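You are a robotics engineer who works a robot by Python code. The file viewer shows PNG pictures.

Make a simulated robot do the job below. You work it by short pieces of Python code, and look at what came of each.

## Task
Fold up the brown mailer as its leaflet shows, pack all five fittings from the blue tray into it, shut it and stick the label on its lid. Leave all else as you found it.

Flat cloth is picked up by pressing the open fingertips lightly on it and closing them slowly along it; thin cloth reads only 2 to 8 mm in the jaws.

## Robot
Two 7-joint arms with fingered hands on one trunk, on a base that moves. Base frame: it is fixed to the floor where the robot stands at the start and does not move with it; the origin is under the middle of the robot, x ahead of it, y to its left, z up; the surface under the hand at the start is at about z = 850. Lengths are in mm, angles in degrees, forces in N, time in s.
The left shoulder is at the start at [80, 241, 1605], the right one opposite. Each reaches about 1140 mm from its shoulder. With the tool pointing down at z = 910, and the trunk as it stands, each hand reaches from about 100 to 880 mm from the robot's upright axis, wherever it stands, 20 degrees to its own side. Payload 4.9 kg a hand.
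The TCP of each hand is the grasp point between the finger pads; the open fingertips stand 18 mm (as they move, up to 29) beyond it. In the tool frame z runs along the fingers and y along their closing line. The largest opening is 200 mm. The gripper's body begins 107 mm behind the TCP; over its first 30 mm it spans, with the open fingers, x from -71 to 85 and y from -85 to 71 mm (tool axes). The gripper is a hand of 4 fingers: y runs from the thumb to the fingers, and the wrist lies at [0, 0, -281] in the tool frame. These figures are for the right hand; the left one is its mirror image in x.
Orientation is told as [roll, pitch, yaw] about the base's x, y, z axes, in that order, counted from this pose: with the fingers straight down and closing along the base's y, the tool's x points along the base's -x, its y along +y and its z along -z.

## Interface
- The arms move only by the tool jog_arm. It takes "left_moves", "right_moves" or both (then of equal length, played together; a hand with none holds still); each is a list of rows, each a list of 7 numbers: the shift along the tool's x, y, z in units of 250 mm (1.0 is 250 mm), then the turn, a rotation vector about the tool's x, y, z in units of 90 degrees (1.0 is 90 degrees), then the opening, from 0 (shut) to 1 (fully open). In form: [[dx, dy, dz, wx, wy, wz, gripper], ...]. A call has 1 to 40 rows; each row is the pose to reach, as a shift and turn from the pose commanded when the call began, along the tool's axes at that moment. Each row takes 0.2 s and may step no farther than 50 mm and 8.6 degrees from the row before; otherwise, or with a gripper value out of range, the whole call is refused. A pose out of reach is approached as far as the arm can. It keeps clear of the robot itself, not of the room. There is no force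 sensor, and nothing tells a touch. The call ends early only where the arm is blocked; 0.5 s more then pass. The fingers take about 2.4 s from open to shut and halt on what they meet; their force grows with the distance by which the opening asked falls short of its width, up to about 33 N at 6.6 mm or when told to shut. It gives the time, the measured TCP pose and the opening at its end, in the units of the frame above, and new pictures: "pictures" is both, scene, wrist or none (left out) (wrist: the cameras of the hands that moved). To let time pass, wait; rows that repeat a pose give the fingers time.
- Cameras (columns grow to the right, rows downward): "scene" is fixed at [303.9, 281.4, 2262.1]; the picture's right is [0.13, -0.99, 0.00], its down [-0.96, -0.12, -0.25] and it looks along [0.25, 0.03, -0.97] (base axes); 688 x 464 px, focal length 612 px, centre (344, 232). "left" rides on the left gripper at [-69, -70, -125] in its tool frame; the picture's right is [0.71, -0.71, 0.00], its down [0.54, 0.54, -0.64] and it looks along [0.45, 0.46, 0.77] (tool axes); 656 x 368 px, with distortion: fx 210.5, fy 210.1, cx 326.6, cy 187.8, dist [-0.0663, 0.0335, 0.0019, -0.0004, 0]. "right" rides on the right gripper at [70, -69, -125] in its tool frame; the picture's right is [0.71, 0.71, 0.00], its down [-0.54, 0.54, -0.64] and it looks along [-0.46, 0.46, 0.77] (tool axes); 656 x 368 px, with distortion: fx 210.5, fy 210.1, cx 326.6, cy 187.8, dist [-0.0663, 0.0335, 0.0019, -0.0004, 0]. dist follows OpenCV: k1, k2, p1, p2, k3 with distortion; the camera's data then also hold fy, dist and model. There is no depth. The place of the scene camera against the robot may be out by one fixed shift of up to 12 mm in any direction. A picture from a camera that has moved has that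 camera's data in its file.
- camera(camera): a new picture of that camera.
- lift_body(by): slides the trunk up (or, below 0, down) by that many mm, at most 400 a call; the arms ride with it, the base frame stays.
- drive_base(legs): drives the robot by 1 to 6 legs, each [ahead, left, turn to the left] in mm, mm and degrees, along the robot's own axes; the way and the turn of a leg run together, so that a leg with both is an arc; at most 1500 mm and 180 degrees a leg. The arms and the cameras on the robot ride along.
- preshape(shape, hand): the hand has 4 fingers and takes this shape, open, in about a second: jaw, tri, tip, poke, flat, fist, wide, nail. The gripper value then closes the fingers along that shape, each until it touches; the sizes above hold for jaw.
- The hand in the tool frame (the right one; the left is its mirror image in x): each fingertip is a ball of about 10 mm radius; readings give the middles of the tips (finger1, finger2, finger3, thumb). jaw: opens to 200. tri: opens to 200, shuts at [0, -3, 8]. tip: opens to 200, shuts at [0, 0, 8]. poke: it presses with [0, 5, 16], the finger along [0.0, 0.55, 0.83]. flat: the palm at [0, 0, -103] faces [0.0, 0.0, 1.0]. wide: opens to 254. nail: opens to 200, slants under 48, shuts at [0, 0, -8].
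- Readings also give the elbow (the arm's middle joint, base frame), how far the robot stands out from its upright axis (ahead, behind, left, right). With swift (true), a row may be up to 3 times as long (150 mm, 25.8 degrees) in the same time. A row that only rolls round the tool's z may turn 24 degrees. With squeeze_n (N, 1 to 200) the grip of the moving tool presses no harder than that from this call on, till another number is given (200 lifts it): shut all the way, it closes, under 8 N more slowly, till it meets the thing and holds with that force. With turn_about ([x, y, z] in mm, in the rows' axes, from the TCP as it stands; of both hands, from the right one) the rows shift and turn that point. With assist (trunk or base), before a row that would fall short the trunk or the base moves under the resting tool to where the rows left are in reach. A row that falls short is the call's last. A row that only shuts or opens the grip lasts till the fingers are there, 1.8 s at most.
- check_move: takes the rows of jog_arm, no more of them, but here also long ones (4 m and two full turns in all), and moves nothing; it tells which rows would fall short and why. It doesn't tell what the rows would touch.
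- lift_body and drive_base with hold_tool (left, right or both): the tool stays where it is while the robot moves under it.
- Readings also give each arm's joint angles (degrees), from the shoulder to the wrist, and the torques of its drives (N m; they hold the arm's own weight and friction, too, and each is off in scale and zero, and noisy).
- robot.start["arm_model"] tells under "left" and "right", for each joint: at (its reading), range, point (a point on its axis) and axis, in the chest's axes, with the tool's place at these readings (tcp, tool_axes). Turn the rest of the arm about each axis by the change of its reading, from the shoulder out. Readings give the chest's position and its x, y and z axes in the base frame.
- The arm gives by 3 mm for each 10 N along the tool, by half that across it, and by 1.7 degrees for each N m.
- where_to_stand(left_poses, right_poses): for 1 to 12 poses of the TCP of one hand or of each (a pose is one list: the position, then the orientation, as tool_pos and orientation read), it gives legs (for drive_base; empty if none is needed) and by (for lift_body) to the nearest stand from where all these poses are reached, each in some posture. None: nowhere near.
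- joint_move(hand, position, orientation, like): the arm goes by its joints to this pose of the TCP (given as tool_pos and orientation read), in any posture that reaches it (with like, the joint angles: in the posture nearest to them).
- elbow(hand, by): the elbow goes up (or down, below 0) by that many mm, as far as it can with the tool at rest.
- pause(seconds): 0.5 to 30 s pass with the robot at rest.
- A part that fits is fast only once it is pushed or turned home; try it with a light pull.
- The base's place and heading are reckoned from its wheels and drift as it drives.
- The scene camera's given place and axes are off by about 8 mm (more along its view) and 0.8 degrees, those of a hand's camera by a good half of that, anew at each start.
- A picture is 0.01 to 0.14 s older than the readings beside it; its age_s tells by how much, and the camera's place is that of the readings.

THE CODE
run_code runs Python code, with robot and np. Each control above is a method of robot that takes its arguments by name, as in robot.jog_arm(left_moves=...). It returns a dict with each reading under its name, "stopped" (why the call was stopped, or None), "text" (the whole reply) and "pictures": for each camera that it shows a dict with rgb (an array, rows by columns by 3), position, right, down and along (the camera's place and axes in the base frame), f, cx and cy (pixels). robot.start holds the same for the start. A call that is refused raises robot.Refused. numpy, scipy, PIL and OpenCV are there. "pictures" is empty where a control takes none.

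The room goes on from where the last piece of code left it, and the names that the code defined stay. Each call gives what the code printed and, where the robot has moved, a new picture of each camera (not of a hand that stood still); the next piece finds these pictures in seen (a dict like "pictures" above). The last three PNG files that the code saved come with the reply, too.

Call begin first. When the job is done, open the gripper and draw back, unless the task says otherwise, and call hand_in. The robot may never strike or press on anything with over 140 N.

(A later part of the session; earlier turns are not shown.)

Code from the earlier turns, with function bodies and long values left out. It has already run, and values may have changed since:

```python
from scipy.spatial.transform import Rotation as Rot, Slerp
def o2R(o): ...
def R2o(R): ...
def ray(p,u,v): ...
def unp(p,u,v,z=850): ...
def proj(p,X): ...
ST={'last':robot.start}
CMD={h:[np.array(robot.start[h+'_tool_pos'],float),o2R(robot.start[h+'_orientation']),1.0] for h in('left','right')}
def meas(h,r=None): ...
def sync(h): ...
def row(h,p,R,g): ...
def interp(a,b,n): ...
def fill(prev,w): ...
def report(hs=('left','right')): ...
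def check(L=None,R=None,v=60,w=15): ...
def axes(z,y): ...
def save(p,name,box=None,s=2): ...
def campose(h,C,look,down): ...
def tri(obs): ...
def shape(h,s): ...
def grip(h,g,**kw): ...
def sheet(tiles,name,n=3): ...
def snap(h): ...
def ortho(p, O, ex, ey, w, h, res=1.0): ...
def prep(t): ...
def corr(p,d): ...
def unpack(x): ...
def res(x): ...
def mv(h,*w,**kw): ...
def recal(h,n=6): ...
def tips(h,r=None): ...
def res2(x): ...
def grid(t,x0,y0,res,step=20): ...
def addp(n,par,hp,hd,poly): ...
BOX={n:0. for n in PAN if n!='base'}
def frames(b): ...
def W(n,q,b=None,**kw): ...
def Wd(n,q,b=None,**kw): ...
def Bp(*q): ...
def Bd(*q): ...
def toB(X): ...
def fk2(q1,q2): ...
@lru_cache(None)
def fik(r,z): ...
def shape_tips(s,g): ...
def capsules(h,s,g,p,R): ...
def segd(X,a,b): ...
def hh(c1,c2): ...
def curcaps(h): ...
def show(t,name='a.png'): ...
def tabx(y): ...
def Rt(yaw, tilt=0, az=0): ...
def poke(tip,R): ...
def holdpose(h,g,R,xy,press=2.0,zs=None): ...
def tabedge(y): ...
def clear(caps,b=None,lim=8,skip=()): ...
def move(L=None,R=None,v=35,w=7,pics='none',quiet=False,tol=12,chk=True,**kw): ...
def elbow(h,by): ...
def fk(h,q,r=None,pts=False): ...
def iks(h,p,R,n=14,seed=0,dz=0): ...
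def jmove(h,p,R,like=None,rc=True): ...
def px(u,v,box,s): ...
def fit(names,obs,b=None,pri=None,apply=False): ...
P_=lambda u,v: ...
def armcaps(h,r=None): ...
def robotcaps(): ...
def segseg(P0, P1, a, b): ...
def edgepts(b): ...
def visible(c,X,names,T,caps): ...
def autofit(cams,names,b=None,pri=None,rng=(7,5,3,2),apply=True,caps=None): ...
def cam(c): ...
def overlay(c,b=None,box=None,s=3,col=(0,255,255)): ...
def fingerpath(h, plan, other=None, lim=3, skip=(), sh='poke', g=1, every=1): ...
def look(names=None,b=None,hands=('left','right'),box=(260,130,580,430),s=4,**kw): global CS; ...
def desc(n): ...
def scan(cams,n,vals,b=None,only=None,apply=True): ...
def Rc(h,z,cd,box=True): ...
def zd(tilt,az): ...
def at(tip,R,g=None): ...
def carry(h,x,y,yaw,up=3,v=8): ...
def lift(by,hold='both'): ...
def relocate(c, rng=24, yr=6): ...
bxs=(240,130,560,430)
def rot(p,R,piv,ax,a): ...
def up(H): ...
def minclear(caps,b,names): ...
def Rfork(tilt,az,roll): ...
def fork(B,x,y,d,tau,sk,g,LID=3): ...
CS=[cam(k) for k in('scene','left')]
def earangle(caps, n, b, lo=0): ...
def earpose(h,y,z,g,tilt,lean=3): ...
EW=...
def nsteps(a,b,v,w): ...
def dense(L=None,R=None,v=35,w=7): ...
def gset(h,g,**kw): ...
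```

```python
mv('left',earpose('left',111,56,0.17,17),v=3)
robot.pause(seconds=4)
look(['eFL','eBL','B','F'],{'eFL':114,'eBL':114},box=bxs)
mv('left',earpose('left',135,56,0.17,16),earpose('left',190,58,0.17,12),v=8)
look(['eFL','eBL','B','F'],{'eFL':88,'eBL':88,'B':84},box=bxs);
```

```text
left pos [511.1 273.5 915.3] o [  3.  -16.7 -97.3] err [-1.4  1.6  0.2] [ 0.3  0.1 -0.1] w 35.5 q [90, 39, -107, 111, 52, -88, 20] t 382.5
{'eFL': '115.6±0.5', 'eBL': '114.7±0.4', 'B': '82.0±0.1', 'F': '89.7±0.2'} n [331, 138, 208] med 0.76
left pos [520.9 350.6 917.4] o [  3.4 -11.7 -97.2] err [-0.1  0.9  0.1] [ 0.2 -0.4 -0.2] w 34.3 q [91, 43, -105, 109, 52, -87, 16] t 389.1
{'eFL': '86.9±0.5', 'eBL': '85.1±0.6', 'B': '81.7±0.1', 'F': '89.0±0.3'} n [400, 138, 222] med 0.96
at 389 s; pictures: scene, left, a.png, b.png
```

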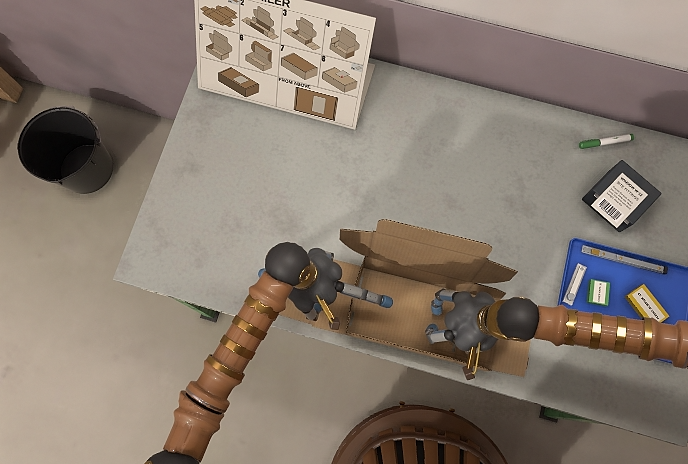

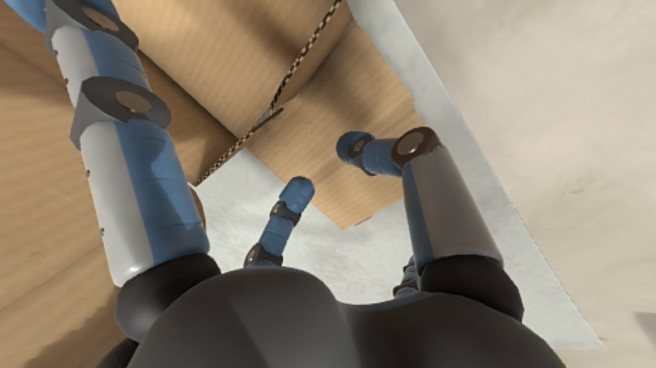

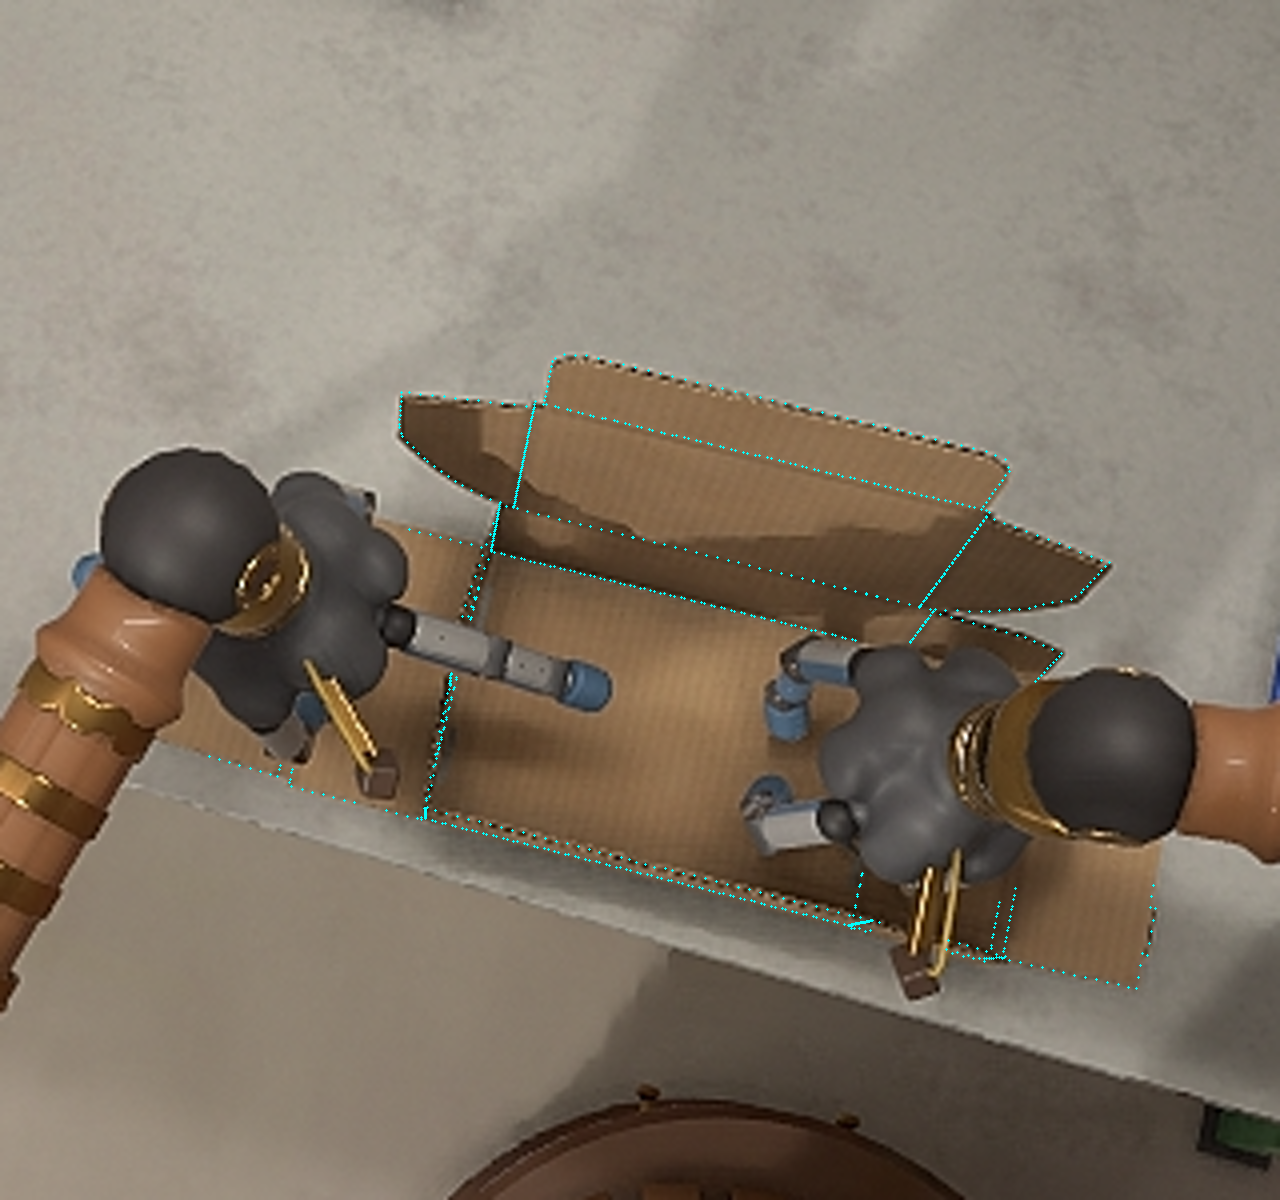

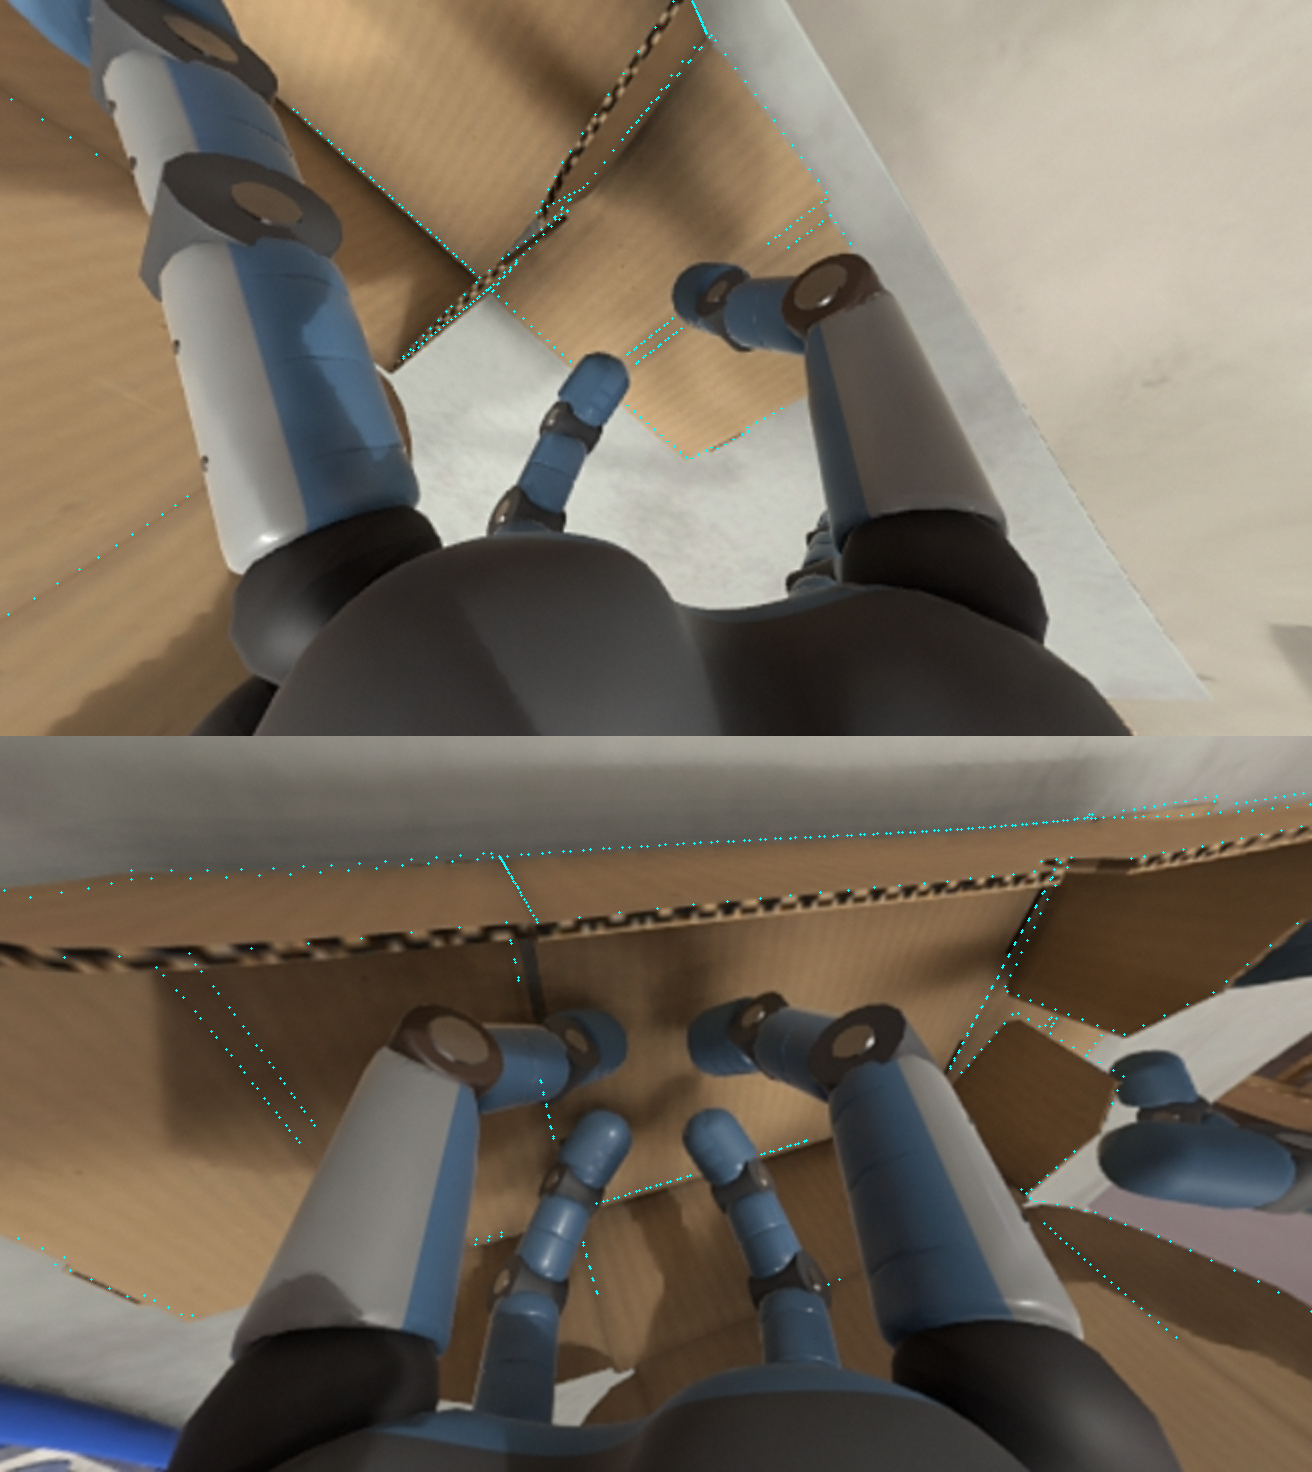

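```python
mv('left',earpose('left',300,100,0.17,10),earpose('left',300,170,0.17,0))
shape('left','jaw'); gset('left',0.2)
RHl=Rc('left',zd(12,-90),[-1,0,0]); pHl=holdpose('left',0.2,RHl,(-2,205),press=4,zs=854.5); print(clear(capsules('left','jaw',0.2,pHl,RHl),lim=12))
mv('left',(pHl+[0,0,60],RHl),(pHl+[0,0,12],)); mv('left',(pHl,),v=4)
mv('right',(CMD['right'][0]+[0,0,25],),v=8)
mv('right',(CMD['right'][0]+Bd(-15,-30,90),),(Bp(-20,-300,170),))
w=earpose('right',300,170,1,0); check(R=[w[:2],earpose('right',280,40,1,0)[:2]]+[earpose('right',*w)[:2] for w in EW])
print(toB(unp(CS[0],553,335,870)),toB(unp(CS[0],570,240,870)))
```

```text
left pos [ 532.7  456.7 1029.9] o [  3.2  -0.1 -96.3] err [-0.2 -0.7  0.4] [-0.1 -0.2 -0. ] w 34.3 q [89, 54, -96, 116, 54, -97, 18] t 391.0
left tips [[-25, 0, 7], [0, 27, 8], [26, 0, 8], [0, -28, 7]]
{'f1a/eFL': 11.0, 'f2a/eBL': 8.8, 'f2b/eBL': 9.8, 'f1tip/SL': 6.9, 'f2tip/SL': 6.9, 'f3tip/SL': -2.0, 'thtip/SL': -1.9, 'f3b/TL': 11.4, 'f3tip/TL': -1.9, 'thb/TL': 11.4, 'thtip/TL': -1.9, 'f3b/IL': 10.1, 'f3tip/IL': 1.3, 'thb/IL': 10.1, 'thtip/IL': 1.3, 'f1tip/table': 9.3, 'f2tip/table': 9.3, 'f3tip/table': 0.5, 'thtip/table': 0.5}
left pos [515.5 344.9 884.6] o [   8.7   -8.3 -142.1] err [-2.3  0.6 -0.1] [-0.  -0.2 -0.2] w 39.2 q [85, 50, -110, 104, 58, -79, -24] t 397.4
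left pos [516.3 347.2 876.5] o [   8.4   -8.2 -141.7] err [-1.5  2.9  3.8] [ 0.3 -0.1  0.2] w 40.0 q [84, 51, -111, 103, 58, -78, -24] t 398.2
right pos [487.6  71.7 900. ] o [ 14.9  13.8 -49.6] err [-0.6  0.9 -0.3] [ 0.1 -0.5 -0.1] w 40.2 q [33, 61, -119, 108, 50, -55, 50] t 399.5
right pos [ 445.8 -136.5 1021.4] o [ 14.9  13.8 -49.6] err [-1.   0.2 -0.1] [ 0.1 -0.5 -0.1] w 40.2 q [61, 80, -124, 132, 60, -53, 40] t 402.3
every row is in reach
right fingertips at the last pose, as now bent (base frame): [[491.0, 75.0, 916.0], [517.0, 43.0, 909.0], [485.0, 18.0, 899.0], [458.0, 50.0, 906.0]]
[  30.1463316  -334.35948899   18.5       ] [ 261.00422995 -338.12882717   18.5       ]
at 402 s; pictures: scene, right, left
```

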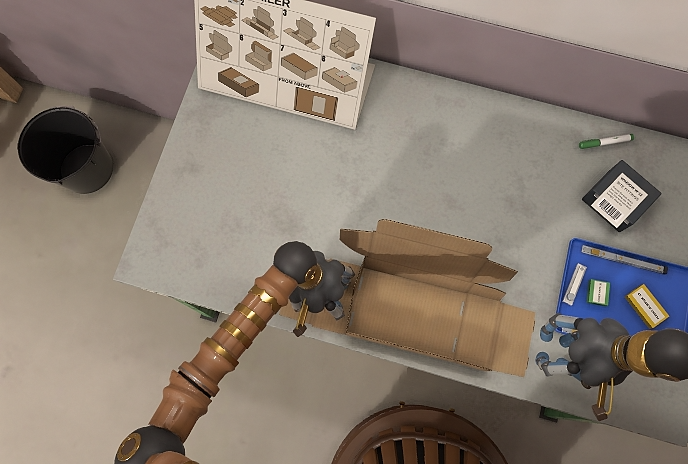

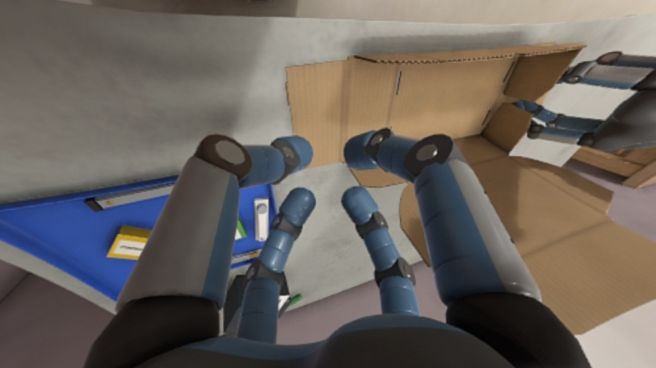

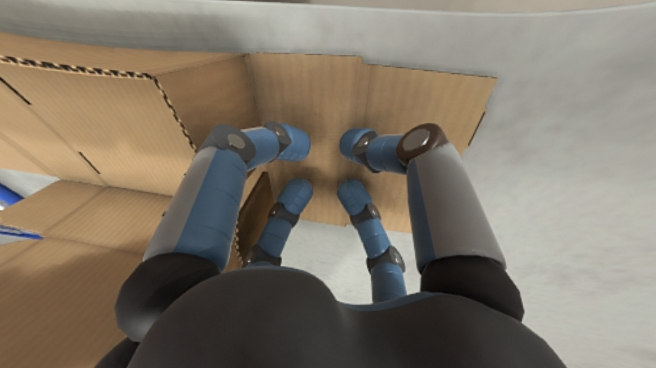

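```python
def earpose(h,y,z,g,tilt,lean=3,x=1):
    s=1 if h=='left' else -1
    R=Rot.from_rotvec(Bd(0,-1,0)*np.radians(lean)).as_matrix()@Rt(-90,tilt,-90*s)
    return at(Bp(x,s*y,z),R,g)
look(['x','y','yaw','B','F','eFR','eBR','eFL','eBL'],box=bxs)
for x in (2,4,6):
  for z in (15,20):
    p,R,g=earpose('right',190,z,1,0,0,x); print(x,z,clear(capsules('right','tip',g,p,R),lim=9))
```

```text
{'x': '499.5±0.2', 'y': '159.0±0.4', 'yaw': '-6.3±0.1', 'B': '81.8±0.1', 'F': '87.1±0.5', 'eFR': '-0.9±0.6', 'eBR': '-0.2±0.6', 'eFL': '87.2±0.9', 'eBL': '85.8±0.9'} n [492, 173, 341] med 0.67
2 15 {'tha/eFR': -2.3, 'thb/eFR': -4.6, 'thtip/eFR': 8.0, 'f2a/eBR': -2.1, 'f2b/eBR': -5.7, 'f2tip/eBR': 9.0, 'f2tip/table': 6.5, 'thtip/table': 6.5}
2 20 {'tha/eFR': 2.0, 'thb/eFR': -2.9, 'thtip/eFR': 7.8, 'f2a/eBR': 2.3, 'f2b/eBR': -3.9, 'f2tip/eBR': 8.3}
4 15 {'tha/eFR': -2.7, 'thb/eFR': -6.4, 'thtip/eFR': 6.0, 'f2a/eBR': -1.7, 'f2b/eBR': -3.9, 'f2tip/table': 6.5, 'thtip/table': 6.5}
4 20 {'tha/eFR': 1.8, 'thb/eFR': -4.7, 'thtip/eFR': 5.8, 'f2a/eBR': 2.6, 'f2b/eBR': -2.1}
6 15 {'tha/eFR': -2.7, 'thb/eFR': -8.3, 'thtip/eFR': 4.0, 'f2a/eBR': -0.9, 'f2b/eBR': -2.1, 'f2tip/table': 6.5, 'thtip/table': 6.5}
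6 20 {'tha/eFR': 1.8, 'thb/eFR': -6.5, 'thtip/eFR': 3.8, 'f2a/eBR': 3.2, 'f2b/eBR': -0.3}
at 402 s; pictures: a.png, b.png
```

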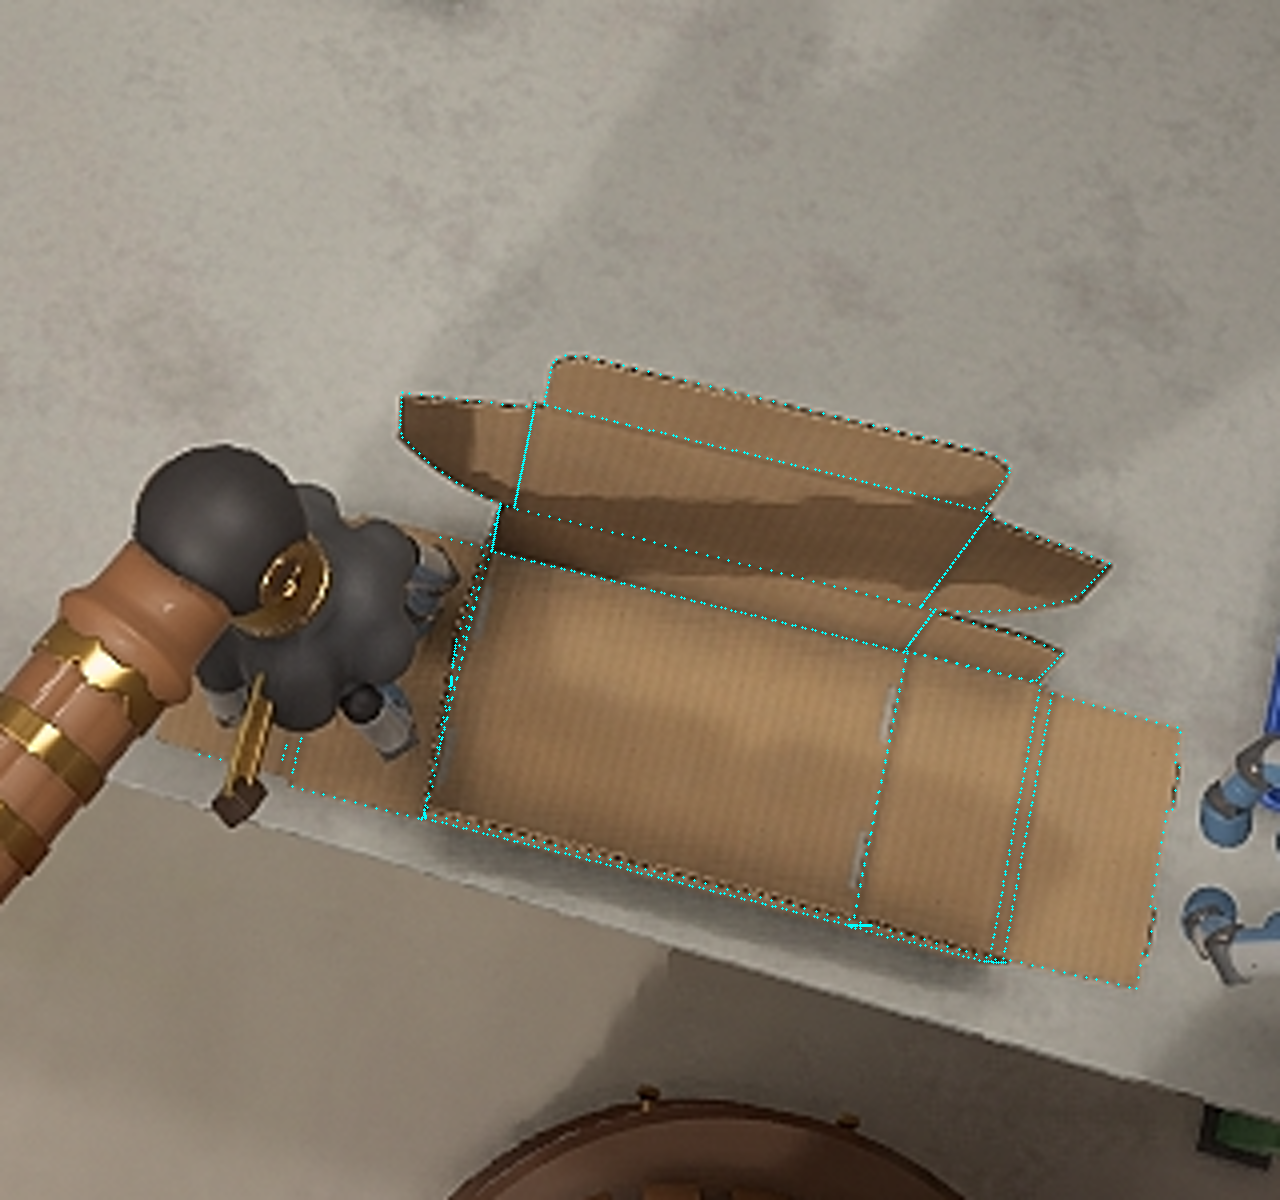

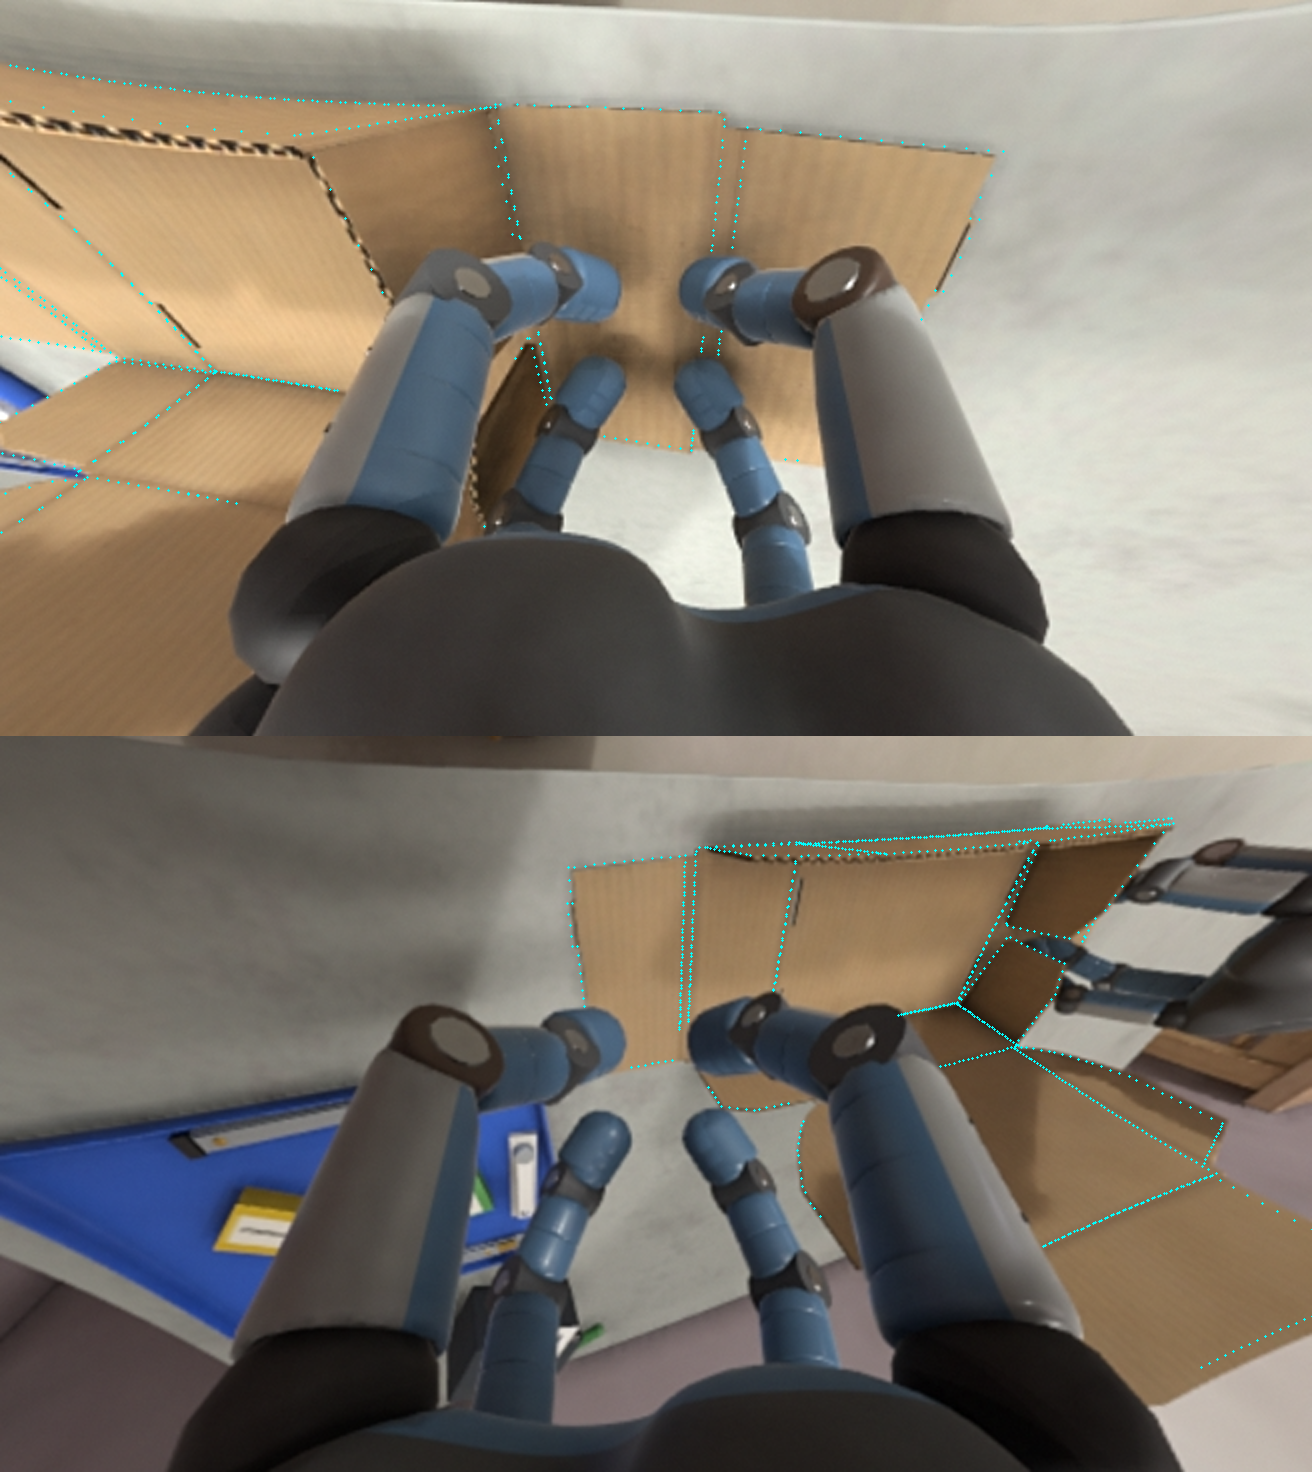

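```python
ep=lambda y,z,g,t,lean=0,x=3: earpose('right',y,z,g,t,lean,x)
p,R,g=ep(188,36,1,0); print(clear(capsules('right','tip',g,p,R),lim=9))
mv('right',ep(290,170,1,0)[:2]); shape('right','tip')
mv('right',ep(275,42,1,0)); mv('right',ep(188,36,1,0),v=12)
mv('right',ep(186,32,.8,0),ep(184,22,.62,0),ep(178,21,.48,0),ep(172,24,.36,0),v=4,w=2)
print(ST['last']['right_fingertips'])
look(['eFR','eBR','B','F'],{'eFR':55,'eBR':55},box=bxs);
```

```text
{'thb/eFR': 1.5, 'thtip/eFR': 6.0, 'f2b/eBR': 2.2, 'f2tip/eBR': 7.0}
right pos [ 467.8 -129.6 1029.6] o [  0.    0.  -96.4] err [-3.   0.   0.1] [-0.  -0.  -0.1] w 40.2 q [48, 73, -113, 127, 62, -83, 91] t 404.3
right pos [ 472.2 -115.2  899.8] o [  0.1  -0.1 -96.3] err [-0.3 -0.5 -1.7] [-0.1 -0.1 -0. ] w 199.9 q [46, 64, -122, 115, 52, -75, 88] t 406.6
right pos [480.1 -29.9 895.1] o [  0.1  -0.1 -96.4] err [-1.9 -1.7 -0.4] [-0.1 -0.1 -0.1] w 199.9 q [34, 60, -116, 108, 52, -78, 92] t 408.8
right pos [483.3 -11.4 882.9] o [  0.1  -0.2 -96.2] err [-0.4  0.9 -0.6] [-0.2 -0.1  0.1] w 47.0 q [32, 58, -116, 106, 51, -78, 92] t 412.1
[[131.0, -0.2, -0.5], [-0.7, -10.0, -10.9], [-128.5, 0.1, 1.0], [0.0, -39.5, 2.1]]
{'eFR': '58.6±0.9', 'eBR': '63.4±1.2', 'B': '87.3±0.1', 'F': '84.3±0.4'} n [430, 132, 100] med 0.5
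at 412 s; pictures: scene, right, a.png, b.png
```

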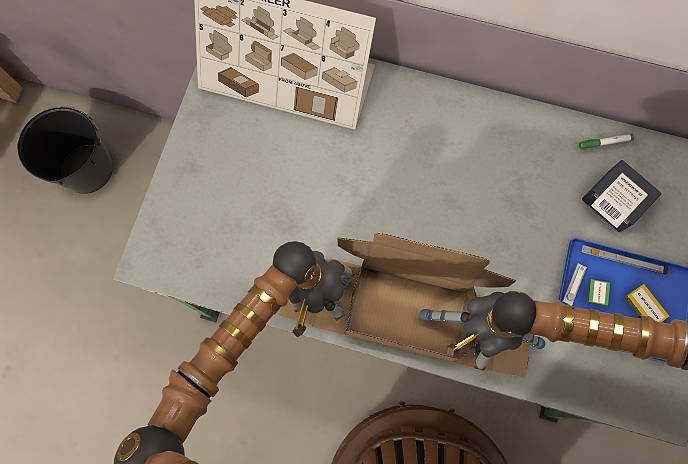

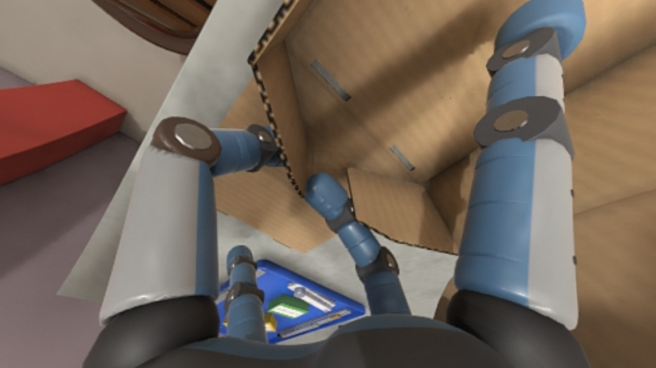

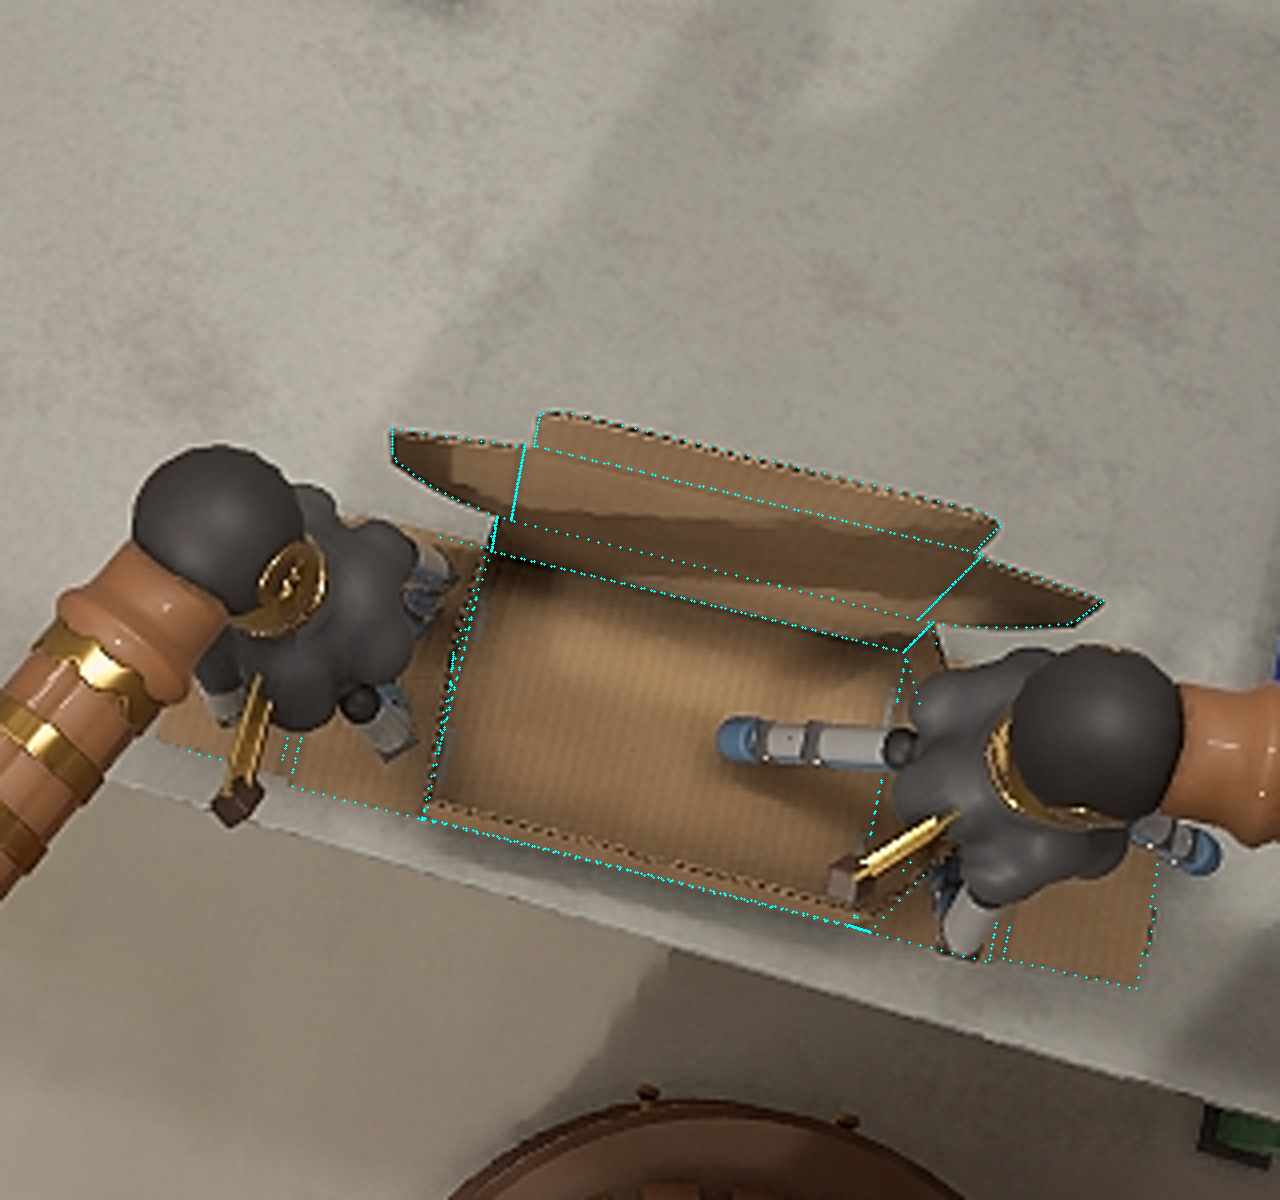

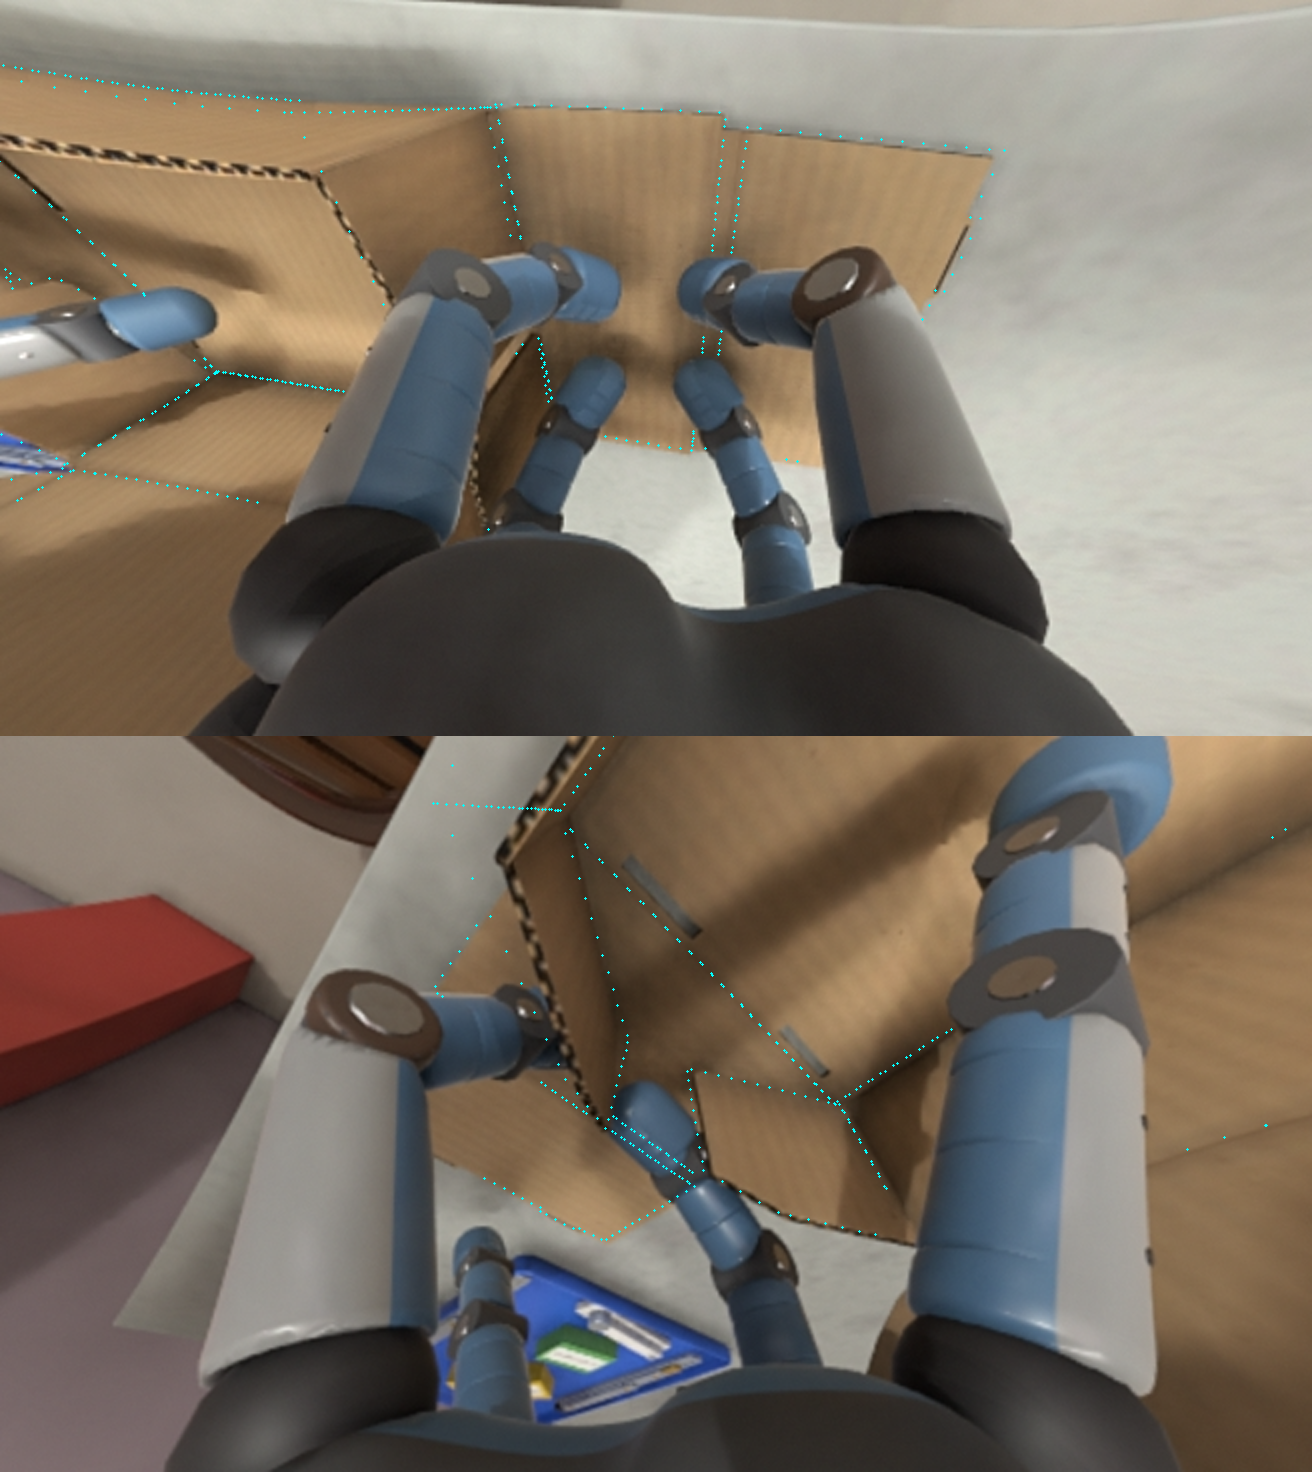

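```python
BOX['F']=92
robot.pause(seconds=1)
mv('right',ep(215,30,.36,3),v=8); gset('right',0.5); gset('right',0.37); gset('right',0.37)
look(['eFR','eBR','B','F'],{'eFR':35,'eBR':38},box=bxs);
```

```text
right pos [478.8 -55.  887.6] o [  0.2   2.9 -96.6] err [-0.2  0.5 -1.9] [-0.1 -0.2 -0.3] w 100.5 q [41, 60, -119, 111, 50, -74, 89] t 414.9
right tips [[146, 0, -13], [0, 59, 8], [-146, 0, -13], [0, -60, 8]]
right tips [[146, 0, -13], [0, 46, 8], [-146, 0, -13], [0, -46, 8]]
right tips [[146, 0, -13], [-1, 47, 8], [-146, 0, -13], [0, -46, 8]]
{'eFR': '31.9±0.8', 'eBR': '20.0±1.5', 'B': '87.1±0.1', 'F': '85.3±0.5'} n [367, 131, 80] med 0.91
at 418 s; pictures: scene, right, a.png, b.png
```

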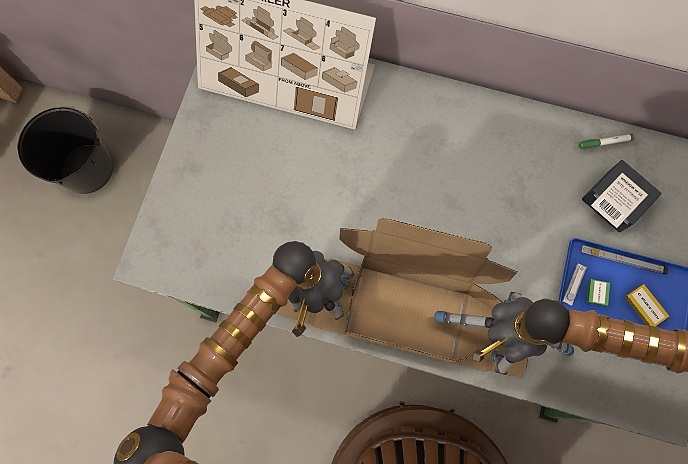

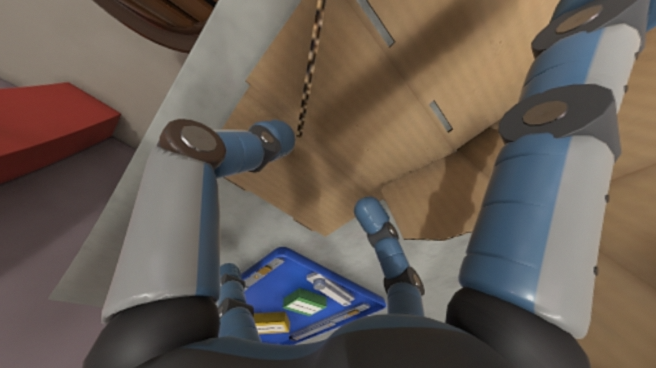

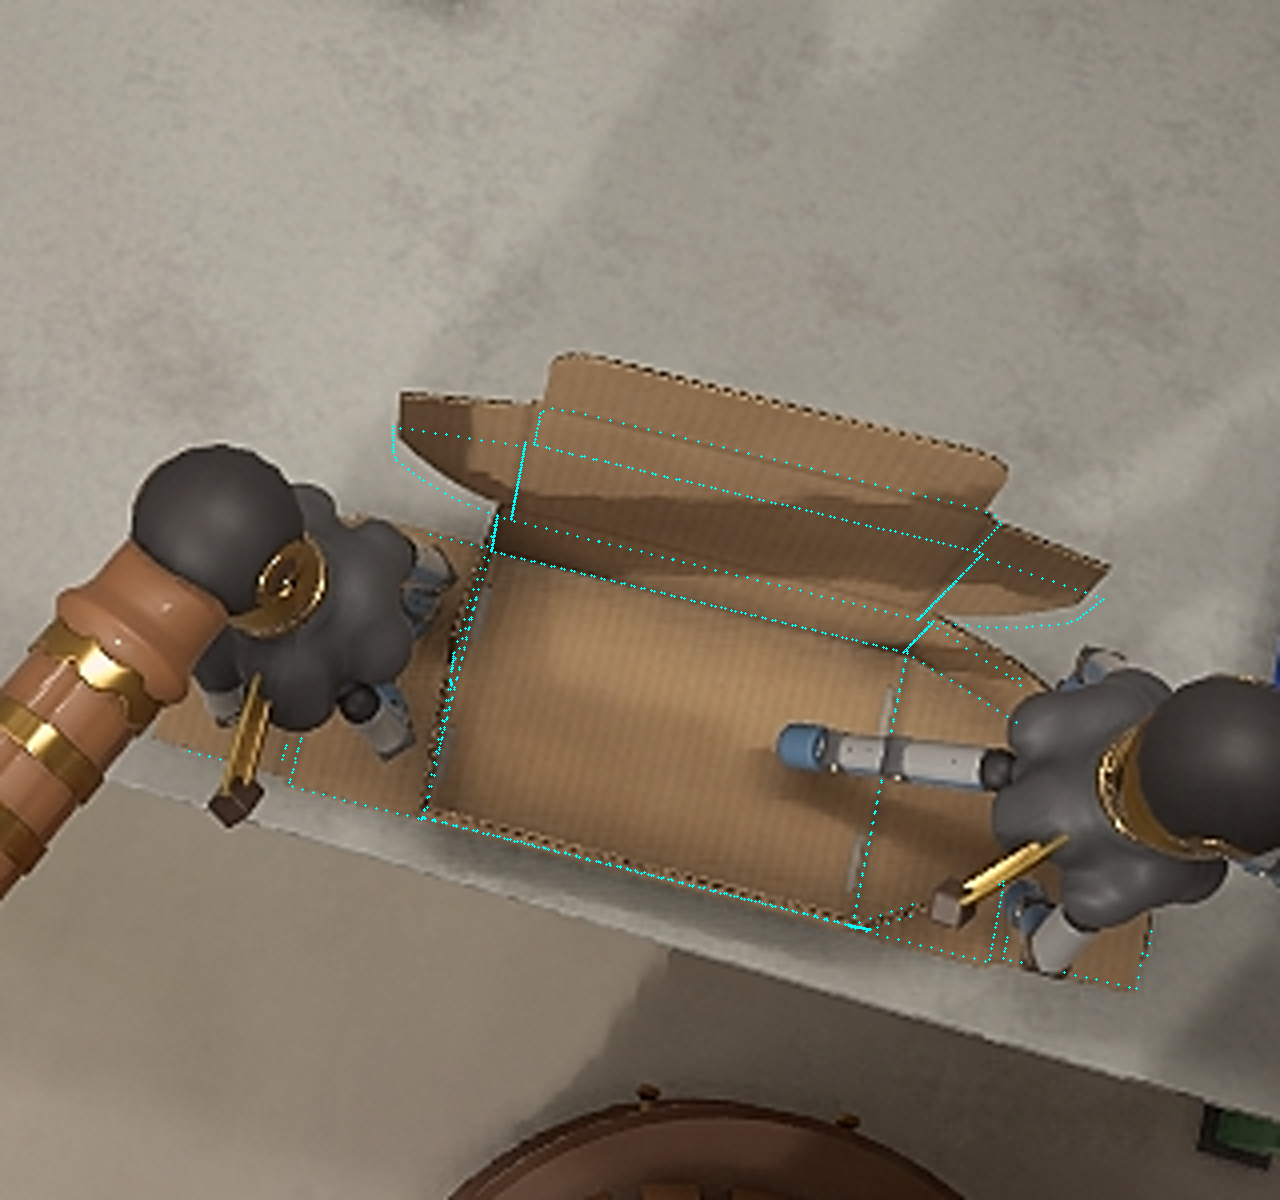

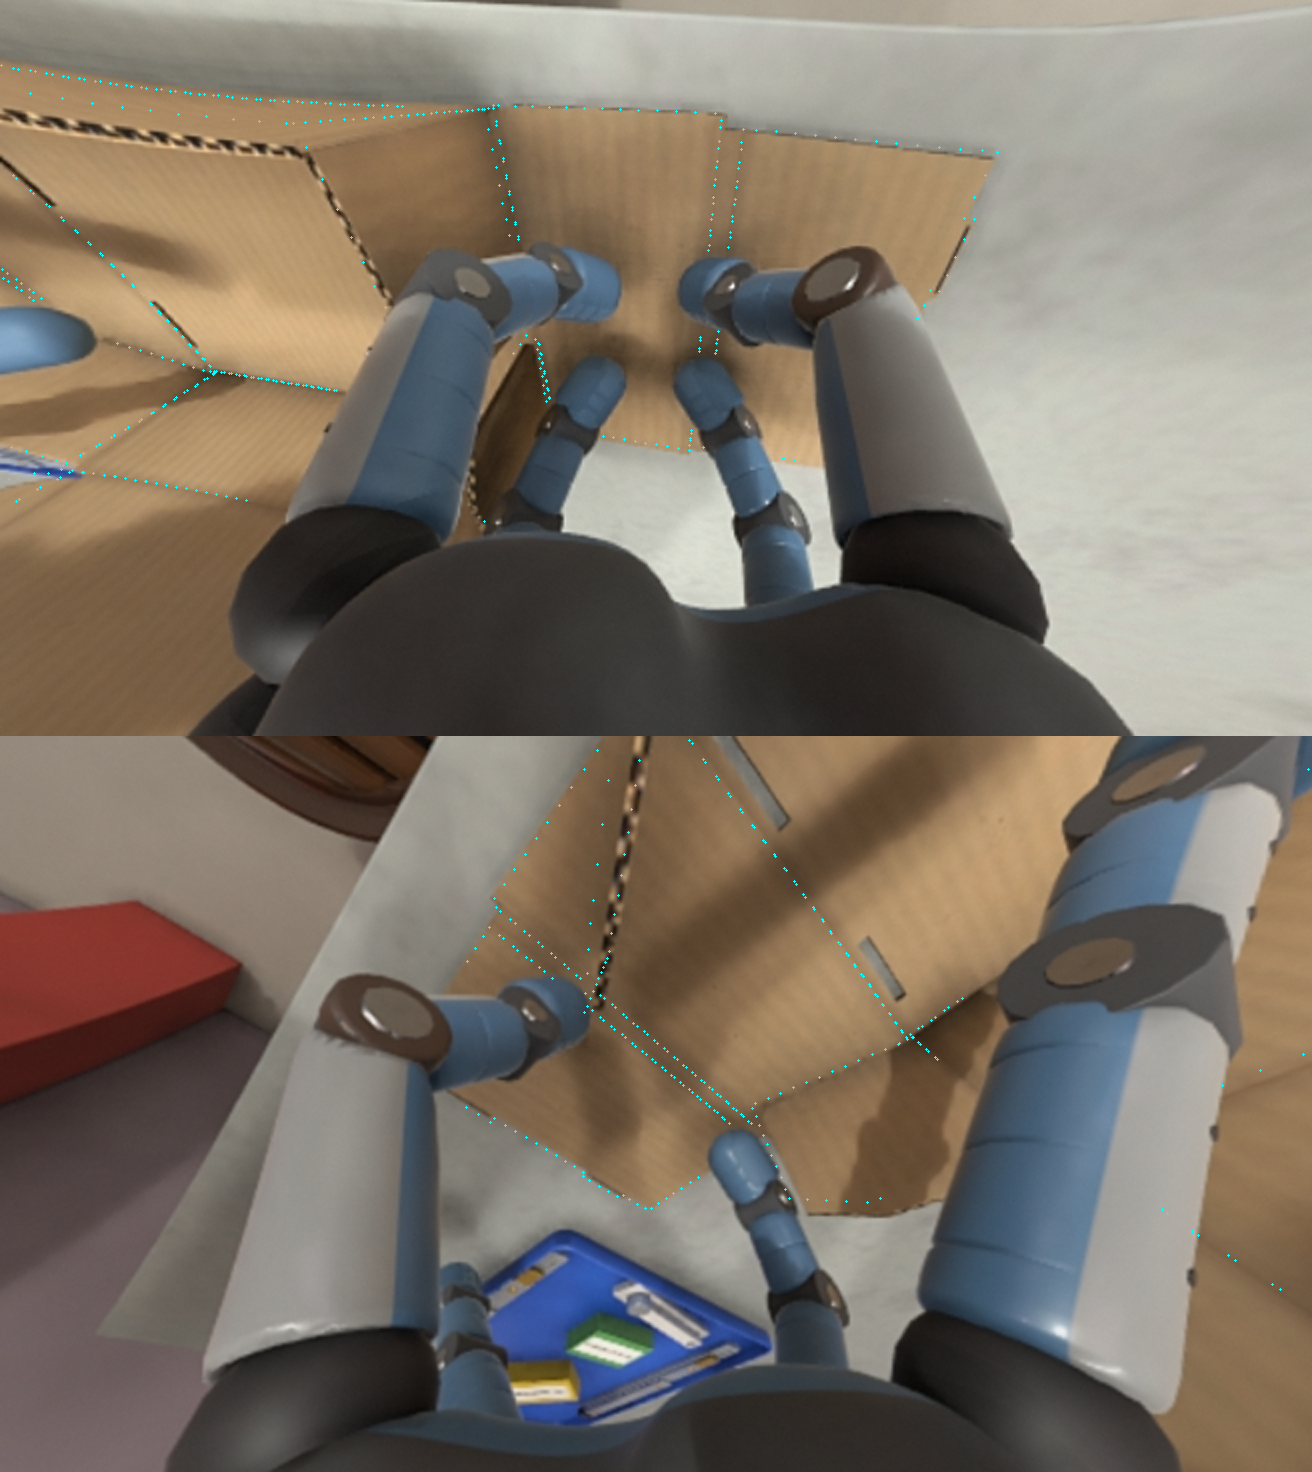

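```python
BOX.update(B=82,F=88); look(['eFR','eBR','B'],box=bxs)
gset('right',0.62)
def earf2(a,g=0.62,r=60):
    t=W('eBR',(81+30,-124.5-r,-11.5),eBR=a); q=toB(t); return ep(-q[1],q[2],g,3,0,q[0]-(10+100*g))
for a in (10,25,40,55,70,80):
    p,R,g=earf2(a); print(a,toB(p).round(),clear(capsules('right','tip',g,p,R),{**BOX,'eBR':max(a,20)},6))
w=earf2(10); mv('right',(w[0]+Bd(0,-25,0),w[1]),v=8)
mv('right',*[earf2(a) for a in (10,25,40,55,70,80)],v=5)
robot.pause(seconds=3)
look(['eBR','B'],{'eBR':78},box=bxs);
```

```text
{'eFR': '31.6±0.6', 'eBR': '19.2±1.7', 'B': '81.5±0.1'} n [417, 151, 91] med 0.88
right tips [[146, 0, -13], [0, 71, 9], [-146, 0, -13], [0, -71, 8]]
10 [  14. -186.   38.] {'thtip/eFR': 0.3}
25 [  -1. -184.   40.] {'f2tip/eBR': 0.5}
40 [ -16. -178.   42.] {'f2tip/eBR': 0.5}
55 [ -29. -169.   44.] {'f2tip/eBR': 0.5}
70 [ -38. -156.   45.] {'f2b/eBR': 5.0, 'f2tip/eBR': 0.5}
80 [ -43. -147.   46.] {'f2b/eBR': 3.3, 'f2tip/eBR': 0.5}
right pos [489.5 -52.  889.2] o [  0.1   2.9 -96.6] err [-1.2  0.3  0.2] [-0.1 -0.1 -0.3] w 123.1 q [39, 60, -118, 109, 52, -74, 89] t 419.7
right pos [440.7  18.  897.5] o [  0.2   2.8 -96.8] err [-0.   0.1 -0.1] [-0.2 -0.2 -0.5] w 123.7 q [32, 56, -116, 111, 48, -79, 97] t 425.0
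{'eBR': '78.6±1.0', 'B': '84.7±0.1'} n [361, 136, 136] med 0.77
at 428 s; pictures: scene, right, a.png, b.png
```

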